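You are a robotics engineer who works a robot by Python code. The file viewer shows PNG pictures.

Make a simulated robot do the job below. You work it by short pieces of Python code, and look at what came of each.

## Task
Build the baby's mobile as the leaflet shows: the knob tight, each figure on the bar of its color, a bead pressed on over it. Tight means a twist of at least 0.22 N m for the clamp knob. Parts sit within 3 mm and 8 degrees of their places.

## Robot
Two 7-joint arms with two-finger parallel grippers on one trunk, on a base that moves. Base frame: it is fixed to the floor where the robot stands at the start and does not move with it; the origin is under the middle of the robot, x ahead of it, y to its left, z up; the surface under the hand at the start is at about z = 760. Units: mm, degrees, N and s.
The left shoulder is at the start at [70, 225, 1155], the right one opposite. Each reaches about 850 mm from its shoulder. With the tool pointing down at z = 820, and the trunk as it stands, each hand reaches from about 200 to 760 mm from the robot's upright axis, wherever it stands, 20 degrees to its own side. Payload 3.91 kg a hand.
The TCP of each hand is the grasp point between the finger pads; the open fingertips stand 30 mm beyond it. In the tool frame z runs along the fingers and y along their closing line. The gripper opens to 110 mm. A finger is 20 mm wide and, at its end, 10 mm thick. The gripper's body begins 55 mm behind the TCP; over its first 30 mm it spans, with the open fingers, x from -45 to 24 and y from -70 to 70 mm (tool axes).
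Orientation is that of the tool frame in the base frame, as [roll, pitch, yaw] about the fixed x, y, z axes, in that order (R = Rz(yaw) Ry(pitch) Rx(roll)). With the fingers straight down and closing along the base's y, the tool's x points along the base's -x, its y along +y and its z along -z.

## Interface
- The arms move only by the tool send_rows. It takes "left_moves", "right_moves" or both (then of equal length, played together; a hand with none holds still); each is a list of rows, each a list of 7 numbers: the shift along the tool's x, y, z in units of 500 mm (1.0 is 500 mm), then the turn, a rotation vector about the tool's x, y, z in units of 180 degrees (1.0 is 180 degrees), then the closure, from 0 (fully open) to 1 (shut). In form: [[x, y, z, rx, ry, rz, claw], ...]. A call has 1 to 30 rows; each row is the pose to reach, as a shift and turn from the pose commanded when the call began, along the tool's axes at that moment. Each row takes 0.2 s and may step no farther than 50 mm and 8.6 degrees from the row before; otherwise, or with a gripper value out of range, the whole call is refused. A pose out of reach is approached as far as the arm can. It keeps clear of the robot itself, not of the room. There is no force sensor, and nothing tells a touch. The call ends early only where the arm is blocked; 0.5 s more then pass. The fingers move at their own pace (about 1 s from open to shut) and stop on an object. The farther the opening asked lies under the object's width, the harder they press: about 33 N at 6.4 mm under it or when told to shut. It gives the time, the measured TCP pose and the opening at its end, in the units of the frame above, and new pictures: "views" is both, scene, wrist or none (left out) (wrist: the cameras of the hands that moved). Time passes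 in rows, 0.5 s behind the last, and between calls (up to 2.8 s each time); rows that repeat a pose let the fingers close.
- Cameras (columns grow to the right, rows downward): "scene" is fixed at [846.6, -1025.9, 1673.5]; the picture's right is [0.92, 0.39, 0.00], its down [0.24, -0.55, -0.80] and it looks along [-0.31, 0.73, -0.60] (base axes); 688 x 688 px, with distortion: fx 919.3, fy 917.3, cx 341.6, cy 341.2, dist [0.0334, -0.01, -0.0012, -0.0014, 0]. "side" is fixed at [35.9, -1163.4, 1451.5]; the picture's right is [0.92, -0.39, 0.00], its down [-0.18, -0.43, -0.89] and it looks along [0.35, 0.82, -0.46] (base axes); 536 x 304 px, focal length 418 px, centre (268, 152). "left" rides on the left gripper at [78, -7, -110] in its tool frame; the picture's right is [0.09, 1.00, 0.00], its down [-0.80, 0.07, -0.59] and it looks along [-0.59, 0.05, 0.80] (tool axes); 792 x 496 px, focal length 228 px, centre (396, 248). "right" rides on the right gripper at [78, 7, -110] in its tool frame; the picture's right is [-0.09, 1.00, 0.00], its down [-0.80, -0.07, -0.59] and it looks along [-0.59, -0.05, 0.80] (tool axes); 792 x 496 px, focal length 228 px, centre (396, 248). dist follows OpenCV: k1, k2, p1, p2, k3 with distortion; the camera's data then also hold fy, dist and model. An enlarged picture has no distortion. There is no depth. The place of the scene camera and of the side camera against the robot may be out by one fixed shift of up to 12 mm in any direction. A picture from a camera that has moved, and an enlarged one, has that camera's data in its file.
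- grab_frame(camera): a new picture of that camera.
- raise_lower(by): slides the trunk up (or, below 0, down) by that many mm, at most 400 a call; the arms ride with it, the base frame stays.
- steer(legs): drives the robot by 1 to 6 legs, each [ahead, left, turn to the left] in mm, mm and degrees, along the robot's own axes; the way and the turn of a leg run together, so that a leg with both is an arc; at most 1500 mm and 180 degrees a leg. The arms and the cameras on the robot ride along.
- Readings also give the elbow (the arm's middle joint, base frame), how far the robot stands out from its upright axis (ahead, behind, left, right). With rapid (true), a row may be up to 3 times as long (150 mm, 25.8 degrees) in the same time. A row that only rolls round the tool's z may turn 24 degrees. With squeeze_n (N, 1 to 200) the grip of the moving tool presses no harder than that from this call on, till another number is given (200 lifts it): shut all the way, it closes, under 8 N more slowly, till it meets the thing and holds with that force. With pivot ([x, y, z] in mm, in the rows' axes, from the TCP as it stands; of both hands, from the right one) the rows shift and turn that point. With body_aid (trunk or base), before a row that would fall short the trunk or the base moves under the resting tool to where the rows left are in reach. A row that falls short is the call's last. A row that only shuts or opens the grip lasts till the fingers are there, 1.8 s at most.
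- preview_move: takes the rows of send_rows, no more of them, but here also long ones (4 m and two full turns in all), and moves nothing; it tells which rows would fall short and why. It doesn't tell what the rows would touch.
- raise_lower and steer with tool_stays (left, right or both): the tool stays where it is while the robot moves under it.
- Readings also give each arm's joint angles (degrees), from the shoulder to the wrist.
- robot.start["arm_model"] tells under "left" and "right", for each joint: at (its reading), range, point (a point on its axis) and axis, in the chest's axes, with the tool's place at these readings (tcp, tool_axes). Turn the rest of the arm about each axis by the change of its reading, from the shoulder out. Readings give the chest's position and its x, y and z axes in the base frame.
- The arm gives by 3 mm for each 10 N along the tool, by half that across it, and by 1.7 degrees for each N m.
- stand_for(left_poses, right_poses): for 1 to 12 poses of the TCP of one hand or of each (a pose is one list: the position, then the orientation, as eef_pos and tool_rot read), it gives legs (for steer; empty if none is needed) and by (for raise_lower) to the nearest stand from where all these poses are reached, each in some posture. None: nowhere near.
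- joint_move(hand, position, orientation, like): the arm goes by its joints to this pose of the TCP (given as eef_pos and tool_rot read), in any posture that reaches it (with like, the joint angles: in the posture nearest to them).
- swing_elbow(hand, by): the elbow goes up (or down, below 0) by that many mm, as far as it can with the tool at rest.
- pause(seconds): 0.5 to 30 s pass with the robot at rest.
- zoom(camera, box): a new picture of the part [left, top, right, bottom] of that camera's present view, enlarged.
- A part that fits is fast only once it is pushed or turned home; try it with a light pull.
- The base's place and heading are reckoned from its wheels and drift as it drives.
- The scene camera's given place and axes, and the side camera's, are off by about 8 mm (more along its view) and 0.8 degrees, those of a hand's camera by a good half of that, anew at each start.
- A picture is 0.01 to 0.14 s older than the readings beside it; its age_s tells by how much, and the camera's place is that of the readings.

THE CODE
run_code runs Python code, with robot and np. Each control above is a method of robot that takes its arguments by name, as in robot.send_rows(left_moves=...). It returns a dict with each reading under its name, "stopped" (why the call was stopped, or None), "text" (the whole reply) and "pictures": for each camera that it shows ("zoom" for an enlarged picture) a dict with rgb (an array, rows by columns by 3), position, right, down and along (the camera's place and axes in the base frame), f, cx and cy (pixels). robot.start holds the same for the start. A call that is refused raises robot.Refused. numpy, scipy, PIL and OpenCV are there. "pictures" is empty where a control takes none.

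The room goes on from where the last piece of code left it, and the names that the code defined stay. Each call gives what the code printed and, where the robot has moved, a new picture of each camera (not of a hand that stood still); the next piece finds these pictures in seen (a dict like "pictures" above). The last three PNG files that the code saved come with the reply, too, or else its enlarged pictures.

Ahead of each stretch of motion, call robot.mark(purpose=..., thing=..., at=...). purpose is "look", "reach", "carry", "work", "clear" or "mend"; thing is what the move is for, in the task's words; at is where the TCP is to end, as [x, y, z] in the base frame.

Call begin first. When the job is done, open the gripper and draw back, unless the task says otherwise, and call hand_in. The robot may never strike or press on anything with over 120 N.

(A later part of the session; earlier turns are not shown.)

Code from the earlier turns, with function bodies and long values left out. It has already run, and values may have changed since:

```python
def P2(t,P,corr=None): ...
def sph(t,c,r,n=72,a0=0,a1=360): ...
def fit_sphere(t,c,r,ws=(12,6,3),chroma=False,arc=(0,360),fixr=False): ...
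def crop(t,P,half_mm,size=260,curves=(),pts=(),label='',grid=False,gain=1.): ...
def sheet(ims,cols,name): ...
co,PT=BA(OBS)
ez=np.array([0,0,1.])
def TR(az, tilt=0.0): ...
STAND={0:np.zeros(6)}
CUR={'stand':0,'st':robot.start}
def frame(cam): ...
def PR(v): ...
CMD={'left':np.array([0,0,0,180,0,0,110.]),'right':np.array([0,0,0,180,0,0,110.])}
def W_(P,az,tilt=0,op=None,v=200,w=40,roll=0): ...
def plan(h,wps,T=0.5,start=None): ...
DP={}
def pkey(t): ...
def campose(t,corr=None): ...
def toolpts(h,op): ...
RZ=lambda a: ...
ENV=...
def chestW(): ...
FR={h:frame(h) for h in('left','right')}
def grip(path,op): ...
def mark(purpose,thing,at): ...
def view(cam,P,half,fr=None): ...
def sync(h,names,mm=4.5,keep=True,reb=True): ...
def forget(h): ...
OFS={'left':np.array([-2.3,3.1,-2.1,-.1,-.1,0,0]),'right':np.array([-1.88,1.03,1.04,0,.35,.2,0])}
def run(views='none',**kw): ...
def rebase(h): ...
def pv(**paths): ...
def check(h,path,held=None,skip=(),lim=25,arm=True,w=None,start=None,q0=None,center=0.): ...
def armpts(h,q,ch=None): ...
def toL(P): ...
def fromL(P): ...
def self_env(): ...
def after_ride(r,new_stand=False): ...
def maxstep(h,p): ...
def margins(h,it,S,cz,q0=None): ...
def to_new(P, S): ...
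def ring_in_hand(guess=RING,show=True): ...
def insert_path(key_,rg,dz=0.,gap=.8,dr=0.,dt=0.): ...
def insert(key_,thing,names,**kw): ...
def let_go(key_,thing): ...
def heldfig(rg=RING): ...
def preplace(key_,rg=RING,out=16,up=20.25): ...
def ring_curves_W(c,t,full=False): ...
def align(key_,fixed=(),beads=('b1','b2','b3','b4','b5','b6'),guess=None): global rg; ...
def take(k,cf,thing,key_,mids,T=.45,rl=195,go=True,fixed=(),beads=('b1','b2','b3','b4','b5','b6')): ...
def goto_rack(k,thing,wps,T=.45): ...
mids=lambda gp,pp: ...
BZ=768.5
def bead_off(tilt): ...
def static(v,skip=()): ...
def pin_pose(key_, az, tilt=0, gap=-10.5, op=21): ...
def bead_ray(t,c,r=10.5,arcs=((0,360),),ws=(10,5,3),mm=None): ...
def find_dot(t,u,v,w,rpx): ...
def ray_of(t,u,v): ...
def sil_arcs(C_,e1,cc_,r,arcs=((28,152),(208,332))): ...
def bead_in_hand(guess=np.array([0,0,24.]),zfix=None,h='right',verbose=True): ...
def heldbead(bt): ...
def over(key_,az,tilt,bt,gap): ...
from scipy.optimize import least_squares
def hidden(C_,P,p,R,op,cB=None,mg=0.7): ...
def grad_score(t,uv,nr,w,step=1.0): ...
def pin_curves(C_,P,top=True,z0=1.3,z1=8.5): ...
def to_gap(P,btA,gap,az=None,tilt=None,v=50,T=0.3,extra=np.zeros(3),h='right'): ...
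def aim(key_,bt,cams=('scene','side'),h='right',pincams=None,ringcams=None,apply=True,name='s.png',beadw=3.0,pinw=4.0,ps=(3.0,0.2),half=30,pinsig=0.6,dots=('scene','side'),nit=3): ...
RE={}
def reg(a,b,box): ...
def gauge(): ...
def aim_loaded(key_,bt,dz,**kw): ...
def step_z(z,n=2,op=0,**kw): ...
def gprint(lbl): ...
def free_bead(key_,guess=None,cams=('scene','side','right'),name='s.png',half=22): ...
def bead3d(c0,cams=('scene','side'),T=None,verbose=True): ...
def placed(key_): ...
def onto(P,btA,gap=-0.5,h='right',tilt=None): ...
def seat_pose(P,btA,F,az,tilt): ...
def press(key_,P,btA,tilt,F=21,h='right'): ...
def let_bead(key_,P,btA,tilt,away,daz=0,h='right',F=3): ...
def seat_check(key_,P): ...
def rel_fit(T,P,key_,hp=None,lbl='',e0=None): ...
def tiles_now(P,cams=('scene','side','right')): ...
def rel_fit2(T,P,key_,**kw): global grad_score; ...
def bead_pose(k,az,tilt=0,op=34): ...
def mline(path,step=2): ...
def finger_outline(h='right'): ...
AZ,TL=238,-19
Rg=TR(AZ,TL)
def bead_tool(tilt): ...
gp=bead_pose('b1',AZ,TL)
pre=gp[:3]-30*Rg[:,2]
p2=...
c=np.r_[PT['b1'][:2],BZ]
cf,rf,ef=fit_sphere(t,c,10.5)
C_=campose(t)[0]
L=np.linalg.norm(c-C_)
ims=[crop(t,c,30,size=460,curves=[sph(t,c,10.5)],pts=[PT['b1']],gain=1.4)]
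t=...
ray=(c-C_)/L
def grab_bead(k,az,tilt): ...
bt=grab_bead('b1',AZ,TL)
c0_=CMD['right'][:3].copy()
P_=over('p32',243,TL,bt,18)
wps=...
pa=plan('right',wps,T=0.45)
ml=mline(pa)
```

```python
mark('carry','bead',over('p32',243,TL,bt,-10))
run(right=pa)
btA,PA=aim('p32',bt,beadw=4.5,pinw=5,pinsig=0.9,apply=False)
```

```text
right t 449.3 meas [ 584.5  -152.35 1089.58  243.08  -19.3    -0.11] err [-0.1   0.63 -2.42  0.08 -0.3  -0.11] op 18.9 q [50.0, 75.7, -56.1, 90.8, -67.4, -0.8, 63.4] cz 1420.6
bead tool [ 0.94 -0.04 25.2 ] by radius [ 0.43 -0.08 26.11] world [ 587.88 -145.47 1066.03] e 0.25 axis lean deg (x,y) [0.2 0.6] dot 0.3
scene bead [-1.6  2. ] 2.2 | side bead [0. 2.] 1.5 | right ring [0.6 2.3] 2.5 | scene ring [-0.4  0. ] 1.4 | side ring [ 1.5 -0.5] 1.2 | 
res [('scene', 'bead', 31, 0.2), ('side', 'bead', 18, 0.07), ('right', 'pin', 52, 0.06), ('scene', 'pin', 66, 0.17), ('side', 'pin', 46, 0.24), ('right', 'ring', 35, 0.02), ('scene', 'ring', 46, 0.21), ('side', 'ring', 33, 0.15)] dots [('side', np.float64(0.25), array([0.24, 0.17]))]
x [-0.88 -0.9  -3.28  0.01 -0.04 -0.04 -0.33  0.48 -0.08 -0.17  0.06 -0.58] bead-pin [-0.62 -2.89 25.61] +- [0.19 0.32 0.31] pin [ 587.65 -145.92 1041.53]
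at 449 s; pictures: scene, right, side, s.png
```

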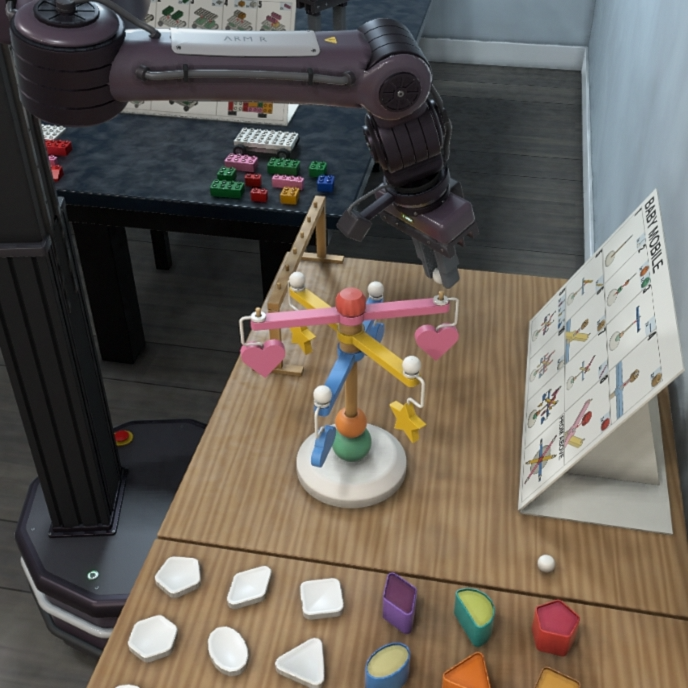

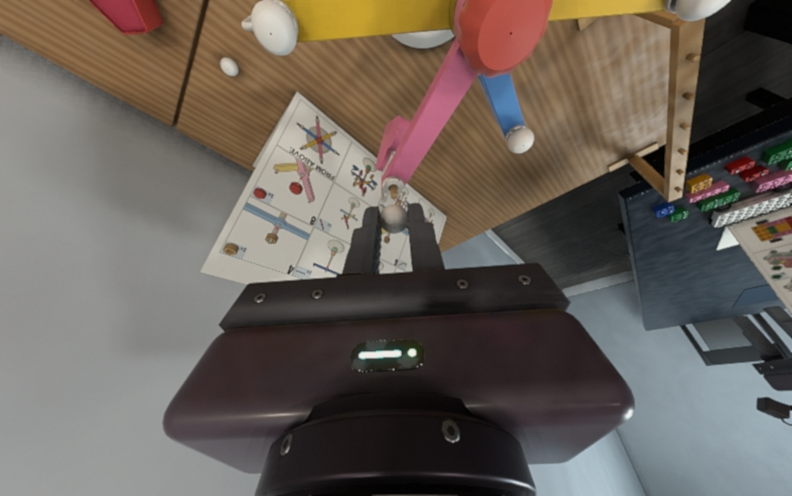

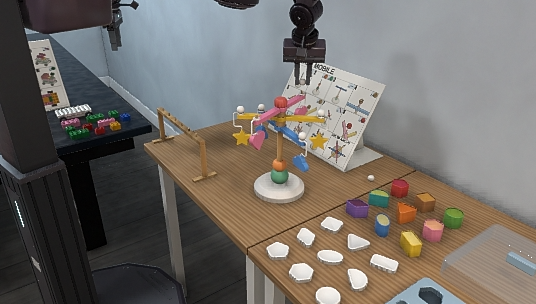

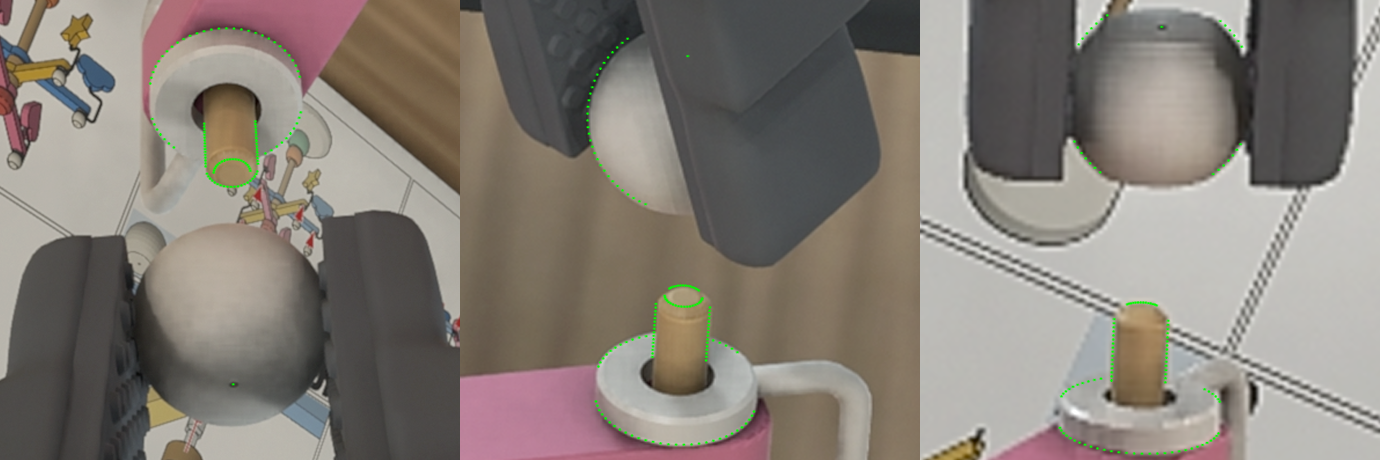

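```python
PT['p32']=PA.copy(); rebase('right'); RE['p32']=aim.ring
pa=onto(PA,btA,0.7,tilt=TL); print(len(pa))
run(right=pa)
btA,PA=aim('p32',btA,beadw=2.5,pinw=2.5,pinsig=0.3,nit=4)
```

```text
right true [ 583.63 -155.35 1091.19  243.24  -19.26    0.13] true-cmd [-0.96 -2.37 -0.82  0.24 -0.26  0.13] total [ 0.55 -2.98  0.21  0.11 -0.36  0.14]
4
right t 450.8 meas [ 583.8  -149.05 1074.28  243.08  -18.6    -0.11] err [-0.55  3.33 -0.02 -0.16  0.4  -0.11] op 18.9 q [49.0, 74.1, -56.9, 89.3, -66.2, -1.8, 62.6] cz 1420.6
bead tool [ 1.01 -0.02 25.13] by radius [ 0.4  -0.08 26.24] world [ 588.44 -142.71 1049.49] e 0.16 axis lean deg (x,y) [0.8 1.4] dot 0.32
scene bead [0.4 0.6] 1.7 | side bead [0.5 0.5] 1.3 | right ring [0.8 0.1] 2.1 | scene ring [ 0.  -0.2] 1.4 | side ring [ 0.  -0.5] 1.3 | 
res [('scene', 'bead', 31, 0.24), ('side', 'bead', 22, 0.47), ('right', 'pin', 7, 0.12), ('scene', 'pin', 8, 0.06), ('side', 'pin', 24, 0.25), ('right', 'ring', 33, 0.07), ('scene', 'ring', 41, 0.1), ('side', 'ring', 34, 0.13)] dots [('side', np.float64(0.11), array([-0.91, -0.27]))]
x [-2.52 -1.8  -2.69 -0.01  0.03  0.07  0.36 -0.32 -0.12 -0.08  0.03 -0.61] bead-pin [ 0.75 -0.55  8.14] +- [0.19 0.32 0.36] pin [ 588.01 -146.24 1041.46]
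right true [ 585.66 -153.04 1073.65  243.16  -18.62   -0.15] true-cmd [ 1.31 -0.65 -0.66 -0.08  0.38 -0.15] total [ 1.86 -3.63 -0.46  0.03  0.02 -0.01]
at 451 s; pictures: scene, right, side, s.png
```

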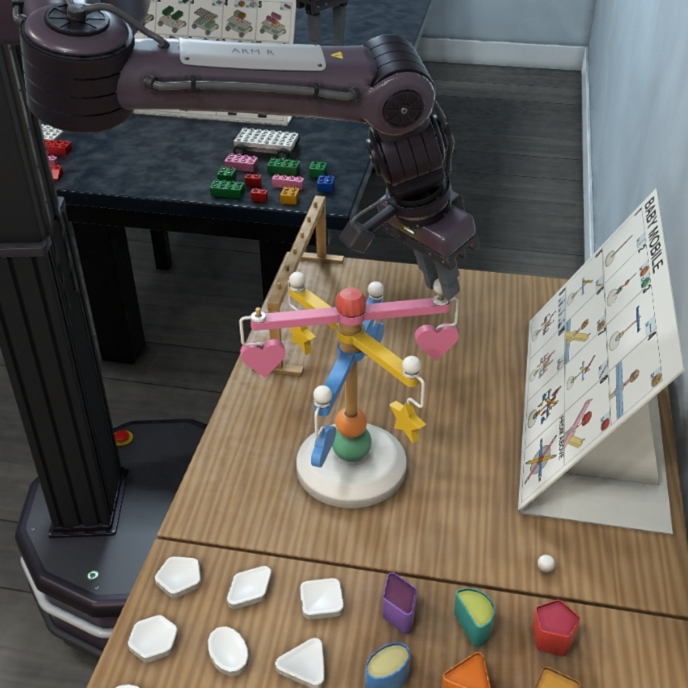

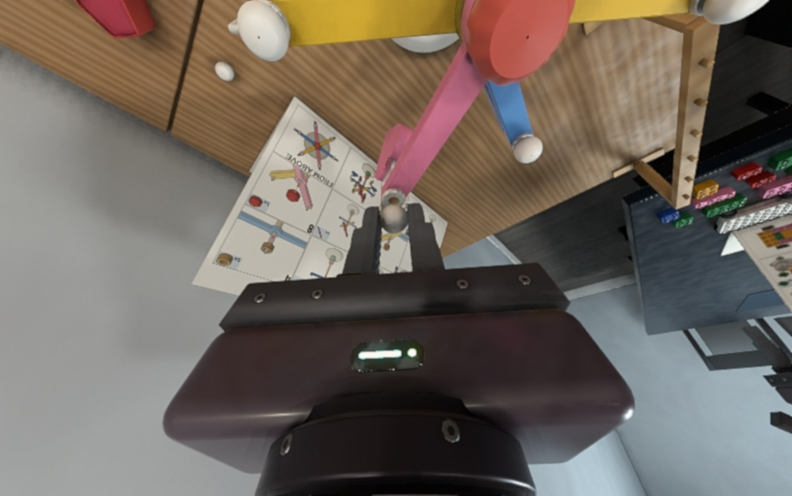

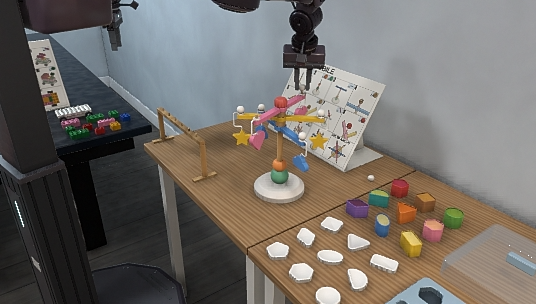

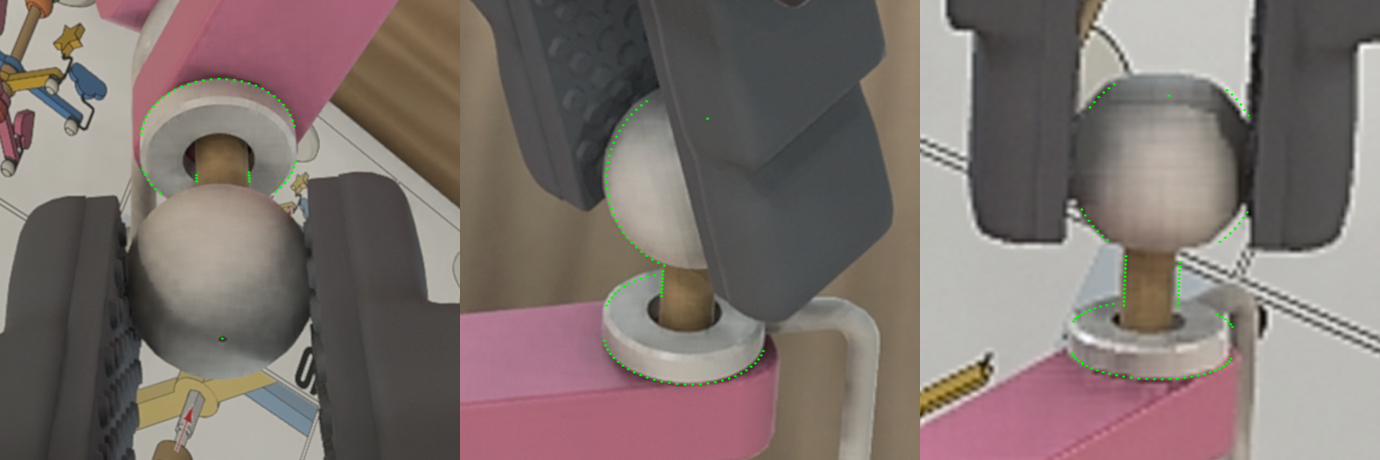

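```python
btA,PA=aim('p32',btA,cams=('scene',),pincams=('right','scene','side'),ringcams=('right','scene','side'),beadw=1.0,pinw=1.0,pinsig=0.3,nit=4,dots=())
assert np.hypot(*aim.rel[:2])<1.4
press('p32',PA,btA,TL)
b=let_bead('p32',PA,btA,TL,(6,-16,8),daz=-3)
rel_fit2(tiles_now(PT['p32']),PT['p32']+[0,0,-0.3],'p32',lbl='now'); sheet(rel_fit.ims,3,'s.png')
```

```text
bead tool [ 1.07 -0.02 25.02] by radius [ 0.4  -0.08 26.24] world [ 588.4  -142.78 1049.57] e 0.17 axis lean deg (x,y) [0.8 1.4] dot 0.32
scene bead [-0.4 -0.4] 1.3 | right ring [-0.6 -0.1] 1.7 | scene ring [ 0.  -0.2] 1.4 | side ring [ 0.  -0.5] 1.2 | 
res [('scene', 'bead', 31, 0.08), ('right', 'pin', 8, 0.03), ('scene', 'pin', 10, 0.16), ('side', 'pin', 27, 0.27), ('right', 'ring', 33, 0.04), ('scene', 'ring', 41, 0.1), ('side', 'ring', 33, 0.11)] dots []
x [-1.96 -1.55 -3.16 -0.01 -0.01 -0.01  0.18 -0.02 -0.12 -0.13  0.03 -0.6 ] bead-pin [ 0.41 -0.91  8.77] +- [0.17 0.32 0.43] pin [ 587.83 -145.94 1041.4 ]
right true [ 585.15 -153.   1074.14  243.2   -18.61   -0.06] true-cmd [-0.51  0.04  0.5   0.04  0.01  0.09] total [ 1.35 -3.6   0.04  0.07  0.03  0.08]
5 rows
right t 452.1 meas [ 584.7  -147.85 1062.18  243.08  -19.5    -0.21] err [-0.38  3.5   5.99 -0.13 -0.5  -0.21] op 18.9 q [47.3, 73.6, -57.3, 88.2, -63.3, -1.6, 61.6] cz 1419.8
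bead tool [ 2.06 -0.51 24.92] by radius [ 7.99  0.07 14.11] world [ 588.23 -142.08 1036.38] e 0.42 axis lean deg (x,y) [ 3.6 13.5] dot 0.27
right t 454.6 meas [ 588.6  -165.55 1107.08  240.18  -19.1    -0.01] err [-0.64  5.45  1.06 -0.03 -0.1  -0.01] op 33.9 q [50.4, 77.3, -54.2, 90.7, -69.4, -0.3, 65.4] cz 1418.9
bead [ 587.46 -145.1  1039.93] dots ['scene', 'side']
p32 bead - pin [-0.37  0.84 -1.47] ring dz,dlat (scene, side) [array([0.3 , 0.17]), array([0.11, 0.67])]
now p32 bead-ring [-0.06  0.57  9.24] +- [0.09 0.17 0.17] bead-pin [-0.19  0.41 -1.06] cost 9.7
at 455 s; pictures: scene, right, side, press.png, seat.png, s.png
```

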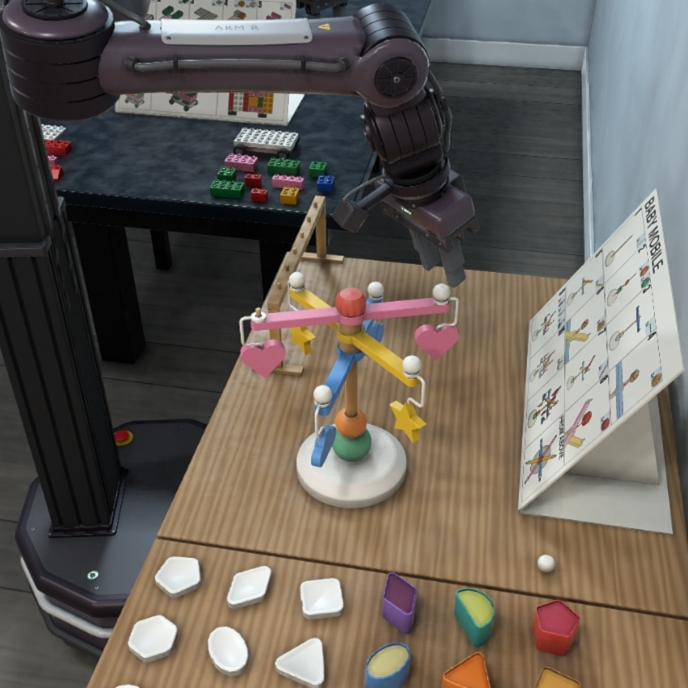

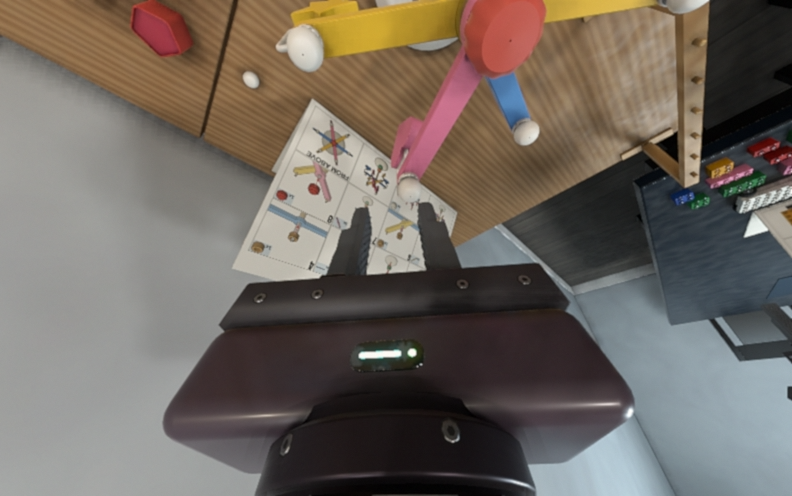

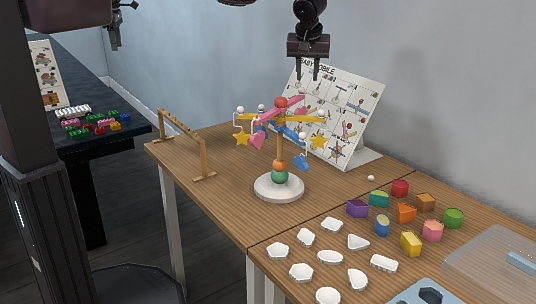

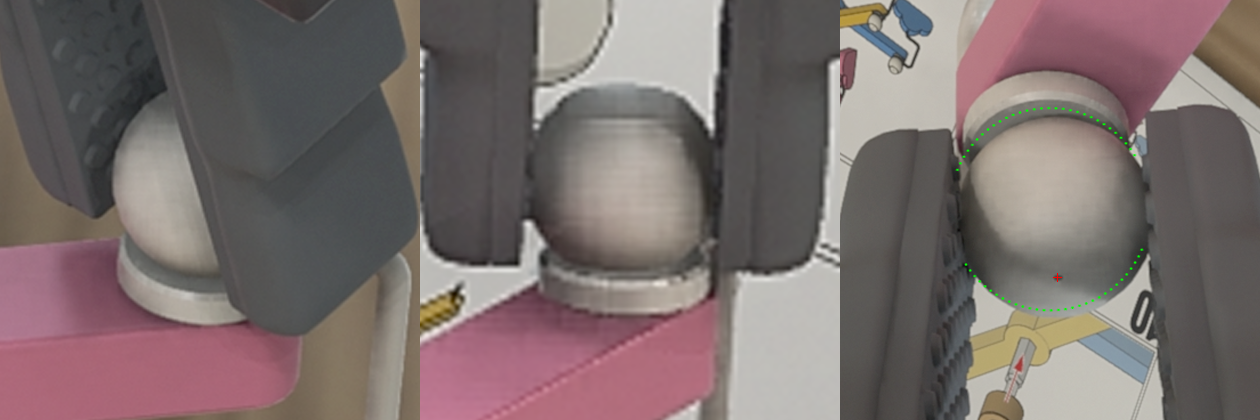

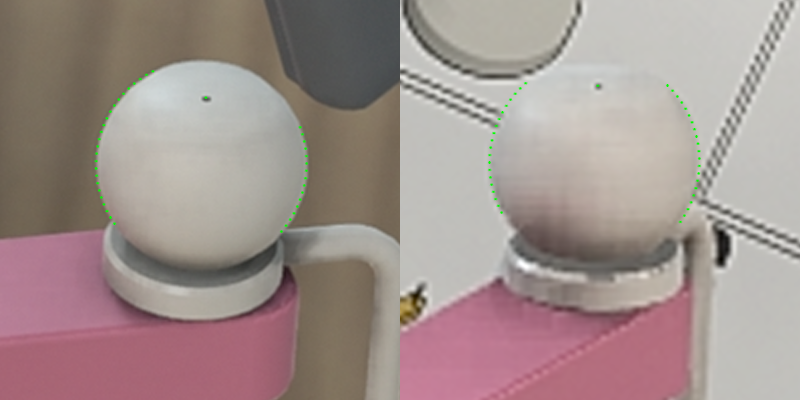

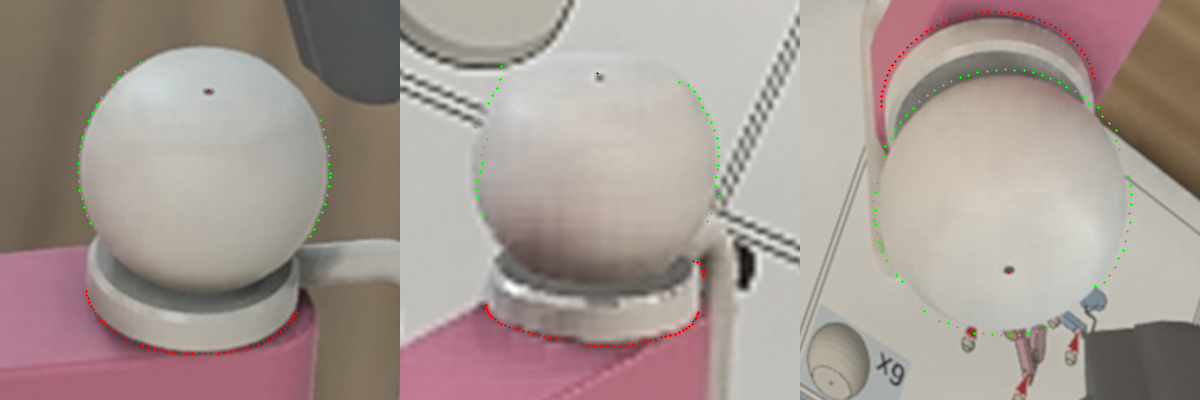

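```python
print(chestW())
m=margins('right',[(CMD['right'][:3],PR(CMD['right']))],(-49,-1.4,26.3),1420); print(m)
A=armpts('right',np.array(CUR['st']['right_joint angles'])); print({k:(v.shape,np.round(v.mean(0))) for k,v in A.items()})
print({k:v.shape for k,v in toolpts('right',34).items()})
import dis
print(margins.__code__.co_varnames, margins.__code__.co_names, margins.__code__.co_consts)
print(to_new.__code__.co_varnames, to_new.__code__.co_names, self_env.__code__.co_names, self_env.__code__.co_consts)
for k in ('legFR','legFL','column','plate','toys','table2','leaflet','Lh'):
    f=ENV[k]; print(k,[np.round(c.cell_contents,0) if isinstance(c.cell_contents,(np.ndarray,tuple,list,float,int)) else c.cell_contents for c in (f.__closure__ or [])], f.__code__.co_freevars)
print(STAND)
print(robot.start['arm_model']['right'])
```

```text
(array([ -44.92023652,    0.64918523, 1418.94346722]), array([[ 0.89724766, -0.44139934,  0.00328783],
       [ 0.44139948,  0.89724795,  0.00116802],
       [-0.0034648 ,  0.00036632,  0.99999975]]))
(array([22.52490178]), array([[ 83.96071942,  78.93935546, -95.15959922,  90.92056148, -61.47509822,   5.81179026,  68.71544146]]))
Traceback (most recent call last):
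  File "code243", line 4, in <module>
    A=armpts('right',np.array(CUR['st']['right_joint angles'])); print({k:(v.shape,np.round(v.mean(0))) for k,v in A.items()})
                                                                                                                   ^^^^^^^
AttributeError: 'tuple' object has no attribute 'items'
at 455 s; pictures: none, as the robot has not moved
```

```python
A=armpts('right',np.array(CUR['st']['right_joint angles'])); print(len(A),[type(a) for a in A]); print({k:(v.shape,np.round(v.mean(0))) for k,v in A[0].items()}); print(A[1:])
print({k:v.shape for k,v in toolpts('right',34).items()})
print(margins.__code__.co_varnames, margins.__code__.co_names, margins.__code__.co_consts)
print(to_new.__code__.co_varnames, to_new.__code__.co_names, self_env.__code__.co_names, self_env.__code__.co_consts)
for k in ('legFR','legFL','column','plate','toys','table2','leaflet','Lh'):
    f=ENV[k]; print(k,[(np.round(c.cell_contents,1).tolist() if isinstance(c.cell_contents,(np.ndarray,tuple,list,float,int)) else type(c.cell_contents)) for c in (f.__closure__ or [])], f.__code__.co_freevars)
print(STAND)
print(robot.start['arm_model']['right'])
```

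```text
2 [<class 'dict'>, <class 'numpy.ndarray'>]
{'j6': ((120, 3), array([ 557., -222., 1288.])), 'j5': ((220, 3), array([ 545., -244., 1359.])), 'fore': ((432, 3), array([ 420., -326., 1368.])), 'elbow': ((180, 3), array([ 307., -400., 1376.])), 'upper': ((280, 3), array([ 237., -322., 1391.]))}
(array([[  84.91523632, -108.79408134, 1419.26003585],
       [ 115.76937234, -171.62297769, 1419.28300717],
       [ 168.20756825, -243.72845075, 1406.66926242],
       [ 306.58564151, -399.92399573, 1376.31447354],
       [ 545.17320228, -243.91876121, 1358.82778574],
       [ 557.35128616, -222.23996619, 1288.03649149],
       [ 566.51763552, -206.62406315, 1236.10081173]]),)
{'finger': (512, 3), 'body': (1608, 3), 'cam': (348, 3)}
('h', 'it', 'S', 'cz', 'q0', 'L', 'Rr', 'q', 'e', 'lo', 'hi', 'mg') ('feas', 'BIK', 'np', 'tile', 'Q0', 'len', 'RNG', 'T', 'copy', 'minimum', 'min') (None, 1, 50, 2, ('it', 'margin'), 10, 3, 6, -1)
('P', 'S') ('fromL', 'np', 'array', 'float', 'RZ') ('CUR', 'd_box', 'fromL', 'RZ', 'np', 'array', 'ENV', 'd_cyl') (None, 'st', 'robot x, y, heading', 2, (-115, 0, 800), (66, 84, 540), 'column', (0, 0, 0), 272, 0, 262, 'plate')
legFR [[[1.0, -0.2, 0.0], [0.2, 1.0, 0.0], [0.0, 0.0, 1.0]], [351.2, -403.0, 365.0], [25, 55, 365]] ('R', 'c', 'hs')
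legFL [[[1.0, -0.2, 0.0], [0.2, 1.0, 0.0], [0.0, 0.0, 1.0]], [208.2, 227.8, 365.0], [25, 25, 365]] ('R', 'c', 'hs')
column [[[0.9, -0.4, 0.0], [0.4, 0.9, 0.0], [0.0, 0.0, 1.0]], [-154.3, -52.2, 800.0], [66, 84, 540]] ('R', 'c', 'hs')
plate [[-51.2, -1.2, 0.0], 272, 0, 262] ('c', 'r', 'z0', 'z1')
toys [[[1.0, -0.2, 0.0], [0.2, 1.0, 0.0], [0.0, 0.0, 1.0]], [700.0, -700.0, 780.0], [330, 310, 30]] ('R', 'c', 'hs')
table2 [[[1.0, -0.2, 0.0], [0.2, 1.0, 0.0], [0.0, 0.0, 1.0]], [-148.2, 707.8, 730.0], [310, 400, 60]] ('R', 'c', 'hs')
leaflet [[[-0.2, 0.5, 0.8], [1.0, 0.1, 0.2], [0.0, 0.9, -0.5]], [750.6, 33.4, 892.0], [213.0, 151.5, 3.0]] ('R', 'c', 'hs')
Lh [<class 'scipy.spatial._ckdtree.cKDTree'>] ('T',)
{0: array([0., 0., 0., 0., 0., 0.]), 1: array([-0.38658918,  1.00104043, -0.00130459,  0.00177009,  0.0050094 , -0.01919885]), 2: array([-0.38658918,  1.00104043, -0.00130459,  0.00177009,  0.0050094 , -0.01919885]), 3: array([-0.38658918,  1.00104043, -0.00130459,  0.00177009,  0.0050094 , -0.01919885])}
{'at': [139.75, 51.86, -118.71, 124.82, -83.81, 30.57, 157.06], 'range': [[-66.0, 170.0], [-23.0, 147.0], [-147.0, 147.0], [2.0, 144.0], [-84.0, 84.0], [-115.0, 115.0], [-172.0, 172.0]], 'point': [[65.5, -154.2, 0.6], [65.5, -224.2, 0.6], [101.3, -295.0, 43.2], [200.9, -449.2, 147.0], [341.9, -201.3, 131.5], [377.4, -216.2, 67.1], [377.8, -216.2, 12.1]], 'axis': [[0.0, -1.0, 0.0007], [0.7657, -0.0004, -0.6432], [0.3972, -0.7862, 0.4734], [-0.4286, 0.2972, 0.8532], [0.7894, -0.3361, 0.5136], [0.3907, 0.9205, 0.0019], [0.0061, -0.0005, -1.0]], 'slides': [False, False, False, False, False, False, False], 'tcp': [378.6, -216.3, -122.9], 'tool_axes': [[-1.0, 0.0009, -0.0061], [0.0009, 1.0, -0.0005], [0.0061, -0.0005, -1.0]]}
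at 455 s; pictures: none, as the robot has not moved
```

```python
import time,itertools
AZS=(205,230,255,280); TLS=(-15,-25,-35,-45)
it_b=[(bead_pose('b3',a,t)[:3],TR(a,t)) for a in AZS for t in TLS]
it_p=[(over('p212',a,t,bead_tool(t),5),TR(a,t)) for a in (212,240) for t in TLS]
def leg_clear(x,y):
    return float(ENV['legFR'](np.array([[x,y,100.]]))[0])-272
def arm_clear(q,S,cz,keys):
    ch=(np.array([S[0],S[1],cz])+RZ(S[2])@np.array([6.5,-1,0]),RZ(S[2]))
    A=armpts('right',q,ch)[0]; P=np.vstack([A['j6'],A['j5'],A['fore'],A['elbow']])
    return min((float(ENV[k](P).min()),k) for k in keys)
MK=['knob','pink','yel','blue','Fy332','Fb276','Fp212','Fp32','By332','Bb276','Bp32','toys','leaflet']
RES=[]; t0=time.time()
for x,y in itertools.product((-30,10,45,80,115,150),(-200,-270,-340,-410,-480,-560,-640,-720)):
    if leg_clear(x,y)<20: continue
    if leg_clear(x+35,y)>=20 and x<150: continue     # only the foremost places
    for hd in (10,25,40,55,70):
        for cz in (1425,1370,1310):
            mg,q=margins('right',it_b+it_p,(x,y,hd),cz)
            mb=mg[:16].reshape(4,4); mp=mg[16:].reshape(2,4).max(0)
            for i in range(4):
                for j in range(4):
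                    if mb[i,j]>8: RES.append((x,y,hd,cz,AZS[i],TLS[j],mb[i,j],mp[j],q[i*4+j]))
    if time.time()-t0>100: print('cut at',x,y); break
print(len(RES),time.time()-t0)
good=[r for r in RES if r[7]>6]
print(len(good))
out=[]
for r in good:
    c=arm_clear(r[8],r[:3],r[3],MK)
    if c[0]>30: out.append((r[:6],round(r[6]),round(r[7]),round(c[0]),c[1]))
for o in sorted(out,key=lambda o:(-o[0][3],-min(o[1],o[2])))[:50]: print(o)
```

```text
383 5.71933650970459
62
((150, -720, 70, 1370, 230, -35), 19, 11, 83, 'Fy332')
((80, -640, 70, 1370, 230, -35), 22, 10, 82, 'Fy332')
((150, -720, 70, 1370, 230, -45), 26, 9, 59, 'toys')
((150, -720, 70, 1370, 255, -45), 14, 9, 59, 'toys')
((10, -480, 55, 1370, 205, -35), 14, 8, 35, 'Fy332')
((45, -560, 70, 1370, 205, -25), 20, 8, 38, 'Fy332')
((45, -560, 70, 1370, 230, -25), 18, 8, 76, 'Fy332')
((45, -560, 70, 1370, 230, -35), 30, 8, 79, 'Fy332')
((80, -640, 70, 1370, 230, -45), 27, 7, 58, 'toys')
((80, -640, 55, 1310, 230, -35), 19, 14, 84, 'toys')
((150, -720, 70, 1310, 205, -25), 20, 14, 43, 'Fy332')
((150, -720, 70, 1310, 230, -25), 28, 14, 88, 'Fy332')
((150, -720, 70, 1310, 255, -25), 23, 14, 104, 'toys')
((80, -640, 55, 1310, 205, -35), 13, 14, 34, 'Fy332')
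((45, -560, 55, 1310, 205, -25), 12, 12, 48, 'Fy332')
((45, -560, 55, 1310, 230, -25), 14, 12, 81, 'Fy332')
((80, -640, 55, 1310, 230, -45), 30, 12, 59, 'toys')
((80, -640, 70, 1310, 205, -25), 30, 12, 45, 'Fy332')
((80, -640, 70, 1310, 230, -25), 32, 12, 88, 'Fy332')
((80, -640, 70, 1310, 255, -25), 23, 12, 104, 'toys')
((150, -720, 55, 1310, 230, -45), 24, 12, 59, 'toys')
((150, -720, 70, 1310, 230, -35), 41, 12, 79, 'Fy332')
((150, -720, 70, 1310, 255, -35), 36, 12, 83, 'toys')
((150, -720, 70, 1310, 280, -35), 13, 12, 84, 'toys')
((10, -480, 40, 1310, 230, -45), 13, 11, 59, 'toys')
((45, -560, 55, 1310, 205, -35), 32, 11, 36, 'Fy332')
((45, -560, 55, 1310, 230, -35), 32, 11, 84, 'toys')
((45, -560, 55, 1310, 255, -35), 13, 11, 84, 'toys')
((80, -640, 70, 1310, 230, -35), 43, 11, 79, 'Fy332')
((80, -640, 70, 1310, 255, -35), 34, 11, 83, 'toys')
((150, -720, 55, 1310, 255, -45), 11, 12, 59, 'toys')
((150, -720, 70, 1310, 230, -45), 47, 11, 59, 'toys')
((150, -720, 70, 1310, 255, -45), 40, 11, 58, 'toys')
((150, -720, 70, 1310, 280, -45), 14, 11, 59, 'toys')
((45, -560, 55, 1310, 230, -45), 38, 10, 58, 'toys')
((45, -560, 55, 1310, 255, -45), 19, 10, 59, 'toys')
((80, -640, 55, 1310, 255, -45), 10, 12, 59, 'toys')
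((80, -640, 70, 1310, 230, -15), 10, 13, 68, 'Fy332')
((80, -640, 70, 1310, 230, -45), 48, 9, 59, 'toys')
((80, -640, 70, 1310, 255, -45), 36, 9, 59, 'toys')
((80, -640, 70, 1310, 205, -15), 8, 13, 42, 'Fy332')
((10, -480, 55, 1310, 205, -25), 25, 7, 49, 'Fy332')
((10, -480, 55, 1310, 230, -25), 21, 7, 76, 'Fy332')
((45, -560, 70, 1310, 205, -15), 25, 7, 56, 'Fy332')
((45, -560, 70, 1310, 205, -25), 41, 7, 47, 'Fy332')
((45, -560, 70, 1310, 230, -15), 23, 7, 80, 'Fy332')
((45, -560, 70, 1310, 230, -25), 40, 7, 84, 'Fy332')
((45, -560, 70, 1310, 255, -15), 15, 7, 85, 'Fy332')
((45, -560, 70, 1310, 255, -25), 30, 7, 104, 'toys')
((10, -410, 40, 1310, 205, -25), 10, 6, 41, 'Fy332')
at 455 s; pictures: none, as the robot has not moved
```

```python
AZS=(205,220,235,250); TLS=(-25,-32,-38,-45)
it_b=[(bead_pose('b3',a,t)[:3],TR(a,t)) for a in AZS for t in TLS]
it_p=[(over('p212',a,t,bead_tool(t),g),TR(a,t)) for a in (215,235) for t in TLS for g in (10,)]
out=[]
for y in (-150,-200,-250,-300,-350,-400,-450,-500):
    xs=[x for x in np.arange(-40,160,5) if leg_clear(x,y)>=22]; x=max(xs)
    for hd in (0,10,20,30,40,50,60):
        mp=margins('right',it_p,(x,y,hd),1435)[0].reshape(2,4).max(0)
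        for cz in (1425,1370,1310,1260):
            mg,q=margins('right',it_b,(x,y,hd),cz); mb=mg.reshape(4,4)
            best=None
            for i in range(4):
                for j in range(4):
                    if mb[i,j]>10:
                        c=arm_clear(q[i*4+j],(x,y,hd),cz,MK)
                        if c[0]>35:
                            sc=min(mb[i,j],max(mp[j],0)+4)
                            if best is None or sc>best[0]: best=(sc,(int(x),y,hd,cz,AZS[i],TLS[j]),round(mb[i,j]),round(mp[j]),round(c[0]))
            if best: out.append(best)
for o in out:
    if o[3]>=7 or o[1][3]==1425: print(o[1:])
```

```text
((100, -150, 20, 1425, 220, -32), 12, -1, 45)
((100, -150, 30, 1425, 205, -25), 32, -1, 37)
((100, -150, 40, 1425, 205, -25), 41, -1, 41)
((100, -150, 50, 1425, 205, -25), 46, -1, 44)
((100, -150, 60, 1425, 205, -25), 40, -1, 44)
((60, -200, 0, 1260, 220, -38), 18, 8, 53)
((60, -200, 40, 1425, 220, -25), 19, -1, 49)
((60, -200, 50, 1425, 205, -25), 35, -1, 39)
((60, -200, 60, 1425, 205, -25), 38, -1, 38)
((40, -250, 10, 1310, 220, -45), 13, 8, 57)
((40, -250, 10, 1260, 220, -32), 18, 9, 55)
((40, -250, 50, 1425, 205, -25), 25, -1, 35)
((40, -250, 60, 1425, 205, -25), 32, -1, 36)
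((25, -300, 10, 1260, 220, -45), 18, 13, 59)
((25, -300, 20, 1310, 220, -45), 23, 8, 60)
((25, -300, 20, 1260, 205, -25), 16, 13, 39)
((25, -300, 50, 1425, 220, -32), 11, -1, 46)
((25, -300, 60, 1425, 220, -25), 18, -1, 44)
((20, -350, 20, 1260, 220, -38), 23, 16, 59)
((20, -350, 30, 1310, 220, -45), 33, 10, 61)
((20, -350, 30, 1260, 205, -25), 28, 12, 41)
((20, -350, 40, 1310, 205, -25), 33, 7, 43)
((20, -350, 40, 1260, 205, -25), 44, 7, 45)
((20, -350, 60, 1425, 220, -32), 16, -1, 49)
((20, -400, 20, 1260, 220, -45), 20, 20, 61)
((20, -400, 30, 1310, 220, -45), 25, 14, 61)
((20, -400, 30, 1260, 220, -38), 35, 17, 63)
((20, -400, 40, 1370, 220, -45), 15, 9, 61)
((20, -400, 40, 1310, 205, -25), 22, 12, 42)
((20, -400, 40, 1260, 205, -25), 36, 12, 45)
((20, -400, 50, 1370, 205, -25), 18, 7, 43)
((20, -400, 50, 1310, 205, -25), 39, 7, 48)
((20, -400, 50, 1260, 205, -25), 45, 7, 51)
((20, -400, 60, 1425, 220, -38), 10, -1, 54)
((30, -450, 30, 1310, 220, -45), 16, 21, 61)
((30, -450, 30, 1260, 220, -38), 28, 24, 63)
((30, -450, 40, 1310, 220, -38), 32, 17, 64)
((30, -450, 40, 1260, 205, -25), 28, 18, 45)
((30, -450, 50, 1370, 220, -38), 26, 11, 65)
((30, -450, 50, 1310, 205, -25), 33, 12, 48)
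((30, -450, 50, 1260, 205, -25), 43, 12, 51)
((45, -500, 30, 1260, 220, -45), 29, 29, 61)
((45, -500, 40, 1310, 220, -38), 26, 25, 64)
((45, -500, 40, 1260, 220, -38), 41, 25, 65)
((45, -500, 50, 1370, 220, -38), 21, 18, 65)
((45, -500, 50, 1310, 220, -38), 42, 18, 65)
((45, -500, 50, 1260, 220, -38), 54, 18, 64)
((45, -500, 60, 1370, 205, -25), 24, 12, 44)
((45, -500, 60, 1310, 205, -25), 40, 12, 50)
((45, -500, 60, 1260, 205, -25), 40, 12, 52)
at 455 s; pictures: none, as the robot has not moved
```

```python
out=[]
for x,y in ((0,-440),(10,-480),(20,-510),(35,-540),(50,-570)):
    for hd in (40,46,52,58):
        for cz in (1350,1325,1300):
            for az,tl in ((222,-30),(222,-35),(230,-35)):
                it=[(bead_pose('b3',az,tl)[:3],TR(az,tl)),(over('p212',az,tl,bead_tool(tl),35),TR(az,tl)),(over('p212',az,tl,bead_tool(tl),-15),TR(az,tl))]
                mg,q=margins('right',it,(x,y,hd),cz)
                if mg.min()>9:
                    out.append((round(mg.min()),(x,y,hd,cz,az,tl),np.round(mg).tolist(),round(leg_clear(x,y)),round(arm_clear(q[0],(x,y,hd),cz,MK)[0])))
for o in sorted(out,key=lambda o:(-o[1][1],-o[0]))[:60]: print(o)
```

```text
(9, (10, -480, 40, 1300, 222, -35), [9.0, 11.0, 13.0], 53, 67)
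(12, (20, -510, 46, 1300, 222, -30), [12.0, 12.0, 12.0], 50, 70)
(11, (20, -510, 46, 1300, 222, -35), [23.0, 11.0, 12.0], 50, 69)
(10, (20, -510, 46, 1300, 230, -35), [19.0, 10.0, 12.0], 50, 84)
(9, (20, -510, 46, 1325, 222, -35), [9.0, 12.0, 12.0], 50, 68)
(9, (20, -510, 52, 1325, 222, -30), [17.0, 9.0, 10.0], 50, 71)
(13, (35, -540, 46, 1300, 222, -35), [21.0, 13.0, 13.0], 42, 69)
(13, (35, -540, 46, 1300, 230, -35), [18.0, 13.0, 13.0], 42, 84)
(12, (35, -540, 52, 1325, 222, -30), [15.0, 12.0, 12.0], 42, 71)
(12, (35, -540, 52, 1300, 222, -30), [26.0, 12.0, 12.0], 42, 71)
(11, (35, -540, 52, 1325, 222, -35), [24.0, 11.0, 11.0], 42, 70)
(11, (35, -540, 52, 1300, 222, -35), [33.0, 11.0, 11.0], 42, 70)
(10, (35, -540, 52, 1350, 222, -35), [10.0, 11.0, 10.0], 42, 69)
(10, (35, -540, 52, 1325, 230, -35), [21.0, 10.0, 11.0], 42, 84)
(10, (35, -540, 52, 1300, 230, -35), [31.0, 10.0, 11.0], 42, 84)
(10, (35, -540, 58, 1350, 222, -30), [17.0, 10.0, 10.0], 42, 71)
(9, (35, -540, 58, 1325, 222, -30), [28.0, 9.0, 10.0], 42, 73)
(14, (50, -570, 46, 1300, 230, -35), [14.0, 14.0, 14.0], 36, 84)
(13, (50, -570, 46, 1300, 222, -35), [16.0, 14.0, 13.0], 36, 69)
(13, (50, -570, 52, 1300, 222, -30), [23.0, 13.0, 13.0], 36, 71)
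(12, (50, -570, 52, 1325, 222, -35), [21.0, 12.0, 12.0], 36, 70)
(12, (50, -570, 52, 1325, 230, -35), [19.0, 13.0, 12.0], 36, 84)
(12, (50, -570, 52, 1300, 222, -35), [30.0, 12.0, 12.0], 36, 70)
(12, (50, -570, 52, 1300, 230, -35), [29.0, 13.0, 12.0], 36, 84)
(11, (50, -570, 58, 1350, 222, -30), [14.0, 11.0, 11.0], 36, 72)
(11, (50, -570, 58, 1325, 222, -30), [26.0, 11.0, 11.0], 36, 73)
(11, (50, -570, 58, 1325, 222, -35), [32.0, 11.0, 11.0], 36, 70)
(11, (50, -570, 58, 1300, 222, -30), [34.0, 11.0, 11.0], 36, 72)
(11, (50, -570, 58, 1300, 222, -35), [40.0, 11.0, 11.0], 36, 69)
(10, (50, -570, 58, 1350, 222, -35), [22.0, 11.0, 10.0], 36, 70)
(10, (50, -570, 58, 1350, 230, -35), [20.0, 11.0, 10.0], 36, 84)
(10, (50, -570, 58, 1325, 230, -35), [31.0, 11.0, 10.0], 36, 84)
(10, (50, -570, 58, 1300, 230, -35), [38.0, 10.0, 11.0], 36, 84)
(9, (50, -570, 52, 1325, 222, -30), [9.0, 13.0, 13.0], 36, 71)
at 455 s; pictures: none, as the robot has not moved
```

```python
S_new=np.array([22.,-515.,47.])
b0=np.array(CUR['st']['robot x, y, heading']); dh=S_new[2]-b0[2]
loc=toL(np.r_[S_new[:2],0.]); th=np.radians(dh)
leg=(RZ(-dh/2)@loc)[:2]/(np.sin(th/2)/(th/2)); print(b0,loc,leg,dh)
# sweep
bw=fromL(np.zeros(3)); pos=bw.copy(); hd=b0[2]; N=40; worst={}
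q=np.array(CUR['st']['right_joint angles']); A=armpts('right',q)[0]; tp=toolpts('right',34); v=CMD['right']
PRt=np.vstack([v[:3]+P@PR(v).T for P in tp.values()]+list(A.values()))
vL=CMD['left']; PL=np.vstack([vL[:3]+P@PR(vL).T for P in toolpts('left',50).values()])
LR=(PRt-bw)@RZ(b0[2]); LL=(PL-bw)@RZ(b0[2])
for i in range(N+6):
    if i<N:
        pos=pos+RZ(hd+dh/N/2)@np.r_[leg/N,0]; hd+=dh/N; dz=0
    else: dz=-120*(i-N+1)/6
    for nm,Q in (('R',LR),('L',LL)):
        W=pos+Q@RZ(hd).T+dz*ez
        for k in ENV:
            if k in ('column','plate','Lh'): continue
            d=float(ENV[k](W).min())
            if d<worst.get((nm,k),(90,))[0]: worst[(nm,k)]=(round(d),i)
    d=leg_clear(*pos[:2])
    if d<worst.get('leg',(999,))[0]: worst['leg']=(round(d),i)
print(pos,hd,worst, 'hand ends',pos+RZ(hd)@((v[:3]-bw)@RZ(b0[2])))
```

```text
[-50.7  -2.4  26.3] [-162.07437143 -493.01872918    0.        ] [-249.36730198 -458.36702958] 20.7
[  22.00024863 -515.00174645    0.        ] 46.999999999999936 {('R', 'post'): (77, 4), ('R', 'yel'): (60, 13), ('R', 'spB'): (86, 4), ('R', 'pink'): (38, 0), ('R', 'knob'): (64, 4), ('R', 'Fp32'): (46, 0), ('R', 'By332'): (54, 15), ('R', 'Bp32'): (30, 0), 'leg': (49, 45), ('R', 'Fy332'): (71, 10)} hand ends [ 681.06293877 -447.47792961 1106.02223447]
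at 455 s; pictures: none, as the robot has not moved
```

```python
gp=bead_pose('b3',222,-33)
mark('reach','bead',gp[:3])
r=robot.steer(legs=[[float(leg[0]),float(leg[1]),float(dh)]])
print(r['stopped'],r['robot x, y, heading'])
after_ride(r,True)
for h in OFS: OFS[h][:]=0
print(CMD)
```

```text
None [12.1, -518.7, 46.4]
left [  16.6   28.6 1081.3    1.2   -0.2    0.3   50. ] [113.3, 74.7, -131.6, 111.1, -70.1, -1.6, -101.0]
right [ 668.6 -456.8 1106.8  260.   -19.1   -0.1   34. ] [50.3, 77.4, -54.2, 90.8, -69.3, -0.3, 65.3]
[12.1, -518.7, 46.4] [18.6, -514.7, 1420.2] None
{'left': array([  16.55962733,   28.63901082, 1081.33895598,    1.18080777,   -0.20497155,    0.30187379,   50.        ]), 'right': array([ 668.59923459, -456.7802902 , 1106.76694769,  259.97898631,  -19.10087236,   -0.10554617,   34.        ])}
at 458 s; pictures: scene, right, left, side
```

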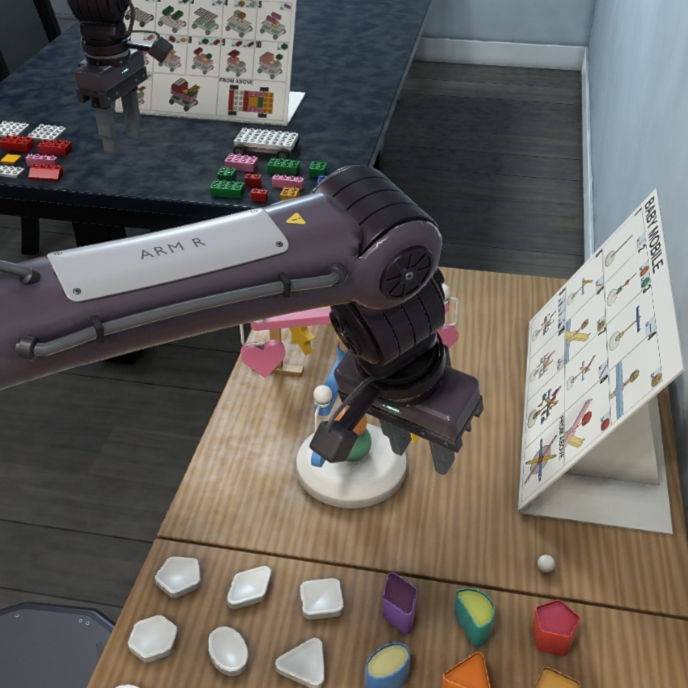

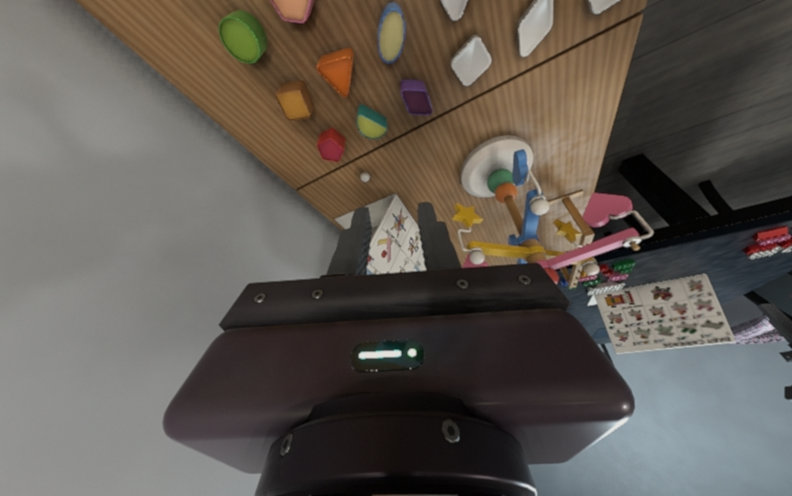

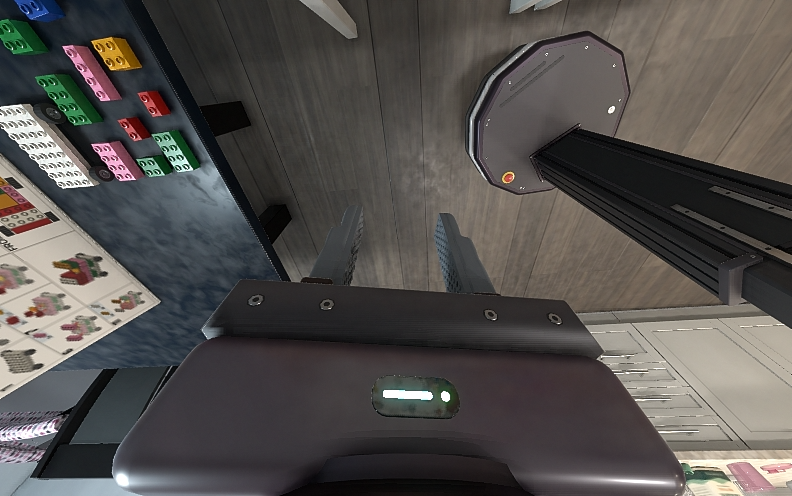

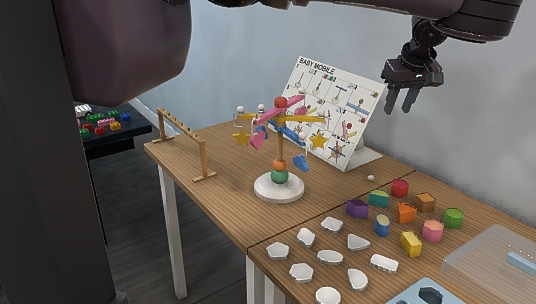

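```python
for key_ in ('b276','y332','y152','p32','b96'):
    try:
        cams=('side',) 
        b=bead3d(PT[key_]-1.3*ez,cams=('side',) if key_ in('y332','y152','p32','b96') else ('scene','side'),verbose=False)
    except Exception as e: print(key_,e); continue
    print(key_,np.round(b-PT[key_],2))
BD={'b276':np.array([505.3,-313.1,984.5]),'y332':np.array([591.15,-256.9,1012.3]),'y152':np.array([397.6,-151.9,1012.2]),'p32':np.array([587.6,-145.5,1040.1]),'b96':np.array([483.4,-94.6,984.8])}
forget('right'); FR['right']=frame('right'); k=pkey(FR['right']); DP[k]=np.zeros(6)
LM={'b3':np.r_[PT['b3'][:2],BZ],'b276':BD['b276'],'y332':BD['y332'],'y152':BD['y152']}
ims=[];TT={}
for n,c in LM.items():
    t=view('right',c,40,FR['right']); TT[n]=t
    ims.append(crop(t,c,36,size=340,curves=[sph(t,c,10.5,40)],gain=1.2,label=n))
sheet(ims,4,'s.png')
```

```text
b276 [ 0.38  0.08 -1.32]
y332 [ 0.19  0.52 -0.67]
y152 [-0.3   0.22 -1.32]
p32 [-0.57  0.43 -1.27]
b96 [ 0.48  0.04 -0.77]
at 458 s; pictures: s.png
```

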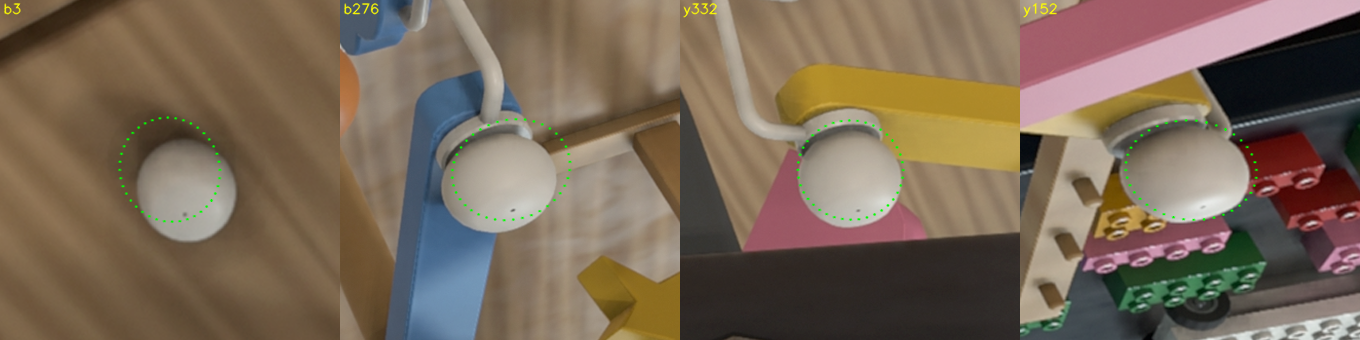

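```python
obs=[]
guess={'b3':(185,214),'b276':(513-340,210),'y332':(858-680,211),'y152':(1202-1020,207)}
for n,c in LM.items():
    t=TT[n]; crop(t,c,36,size=340)
    # map crop pixel back to tile pixel through a local affine estimate
    u0=P2(t,c)[0]; C_,R_=campose(t); dist=np.linalg.norm(c-C_)
    best=None
    for dd in (dist,(c-C_)@R_[:,2]):
        kk=170/(36*t['f']/dd); uv=u0+(np.array(guess[n])-170)/kk
        r_=find_dot(t,uv[0],uv[1],6,max(1.2,0.45*t['f']/dist))
        if best is None or r_[2]>best[2]: best=r_
    print(n,np.round(best,2)); obs.append((t,c+8*ez*(1 if n!='b3' else 0.97),np.array(best[:2])))
def f(x):
    DP[k]=x.copy()
    return np.concatenate([(P2(t,c)[0]-uv)*np.linalg.norm(c-campose(t)[0])/t['f']/0.4 for t,c,uv in obs]+[x[:3]/5,x[3:]/0.6])
s=least_squares(f,np.zeros(6)); f(s.x); print(np.round(s.x,2),np.round(s.fun[:8]*0.4,2))
rebase('right')
```

```text
b3 [406.67 275.7    0.17]
b276 [397.69 288.99   0.27]
y332 [403.92 279.51   0.15]
y152 [405.02 276.35   0.1 ]
[ 1.24 -2.86 -6.82 -0.1  -0.47  0.18] [-0.02  0.12  0.35 -0.02 -0.27 -0.13 -0.07  0.02]
right true [ 668.55 -462.18 1107.39  259.71  -19.19    0.1 ] true-cmd [-0.05 -5.4   0.62 -0.27 -0.09  0.21] total [-0.05 -5.4   0.62 -0.27 -0.09  0.21]
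at 458 s; pictures: none, as the robot has not moved
```

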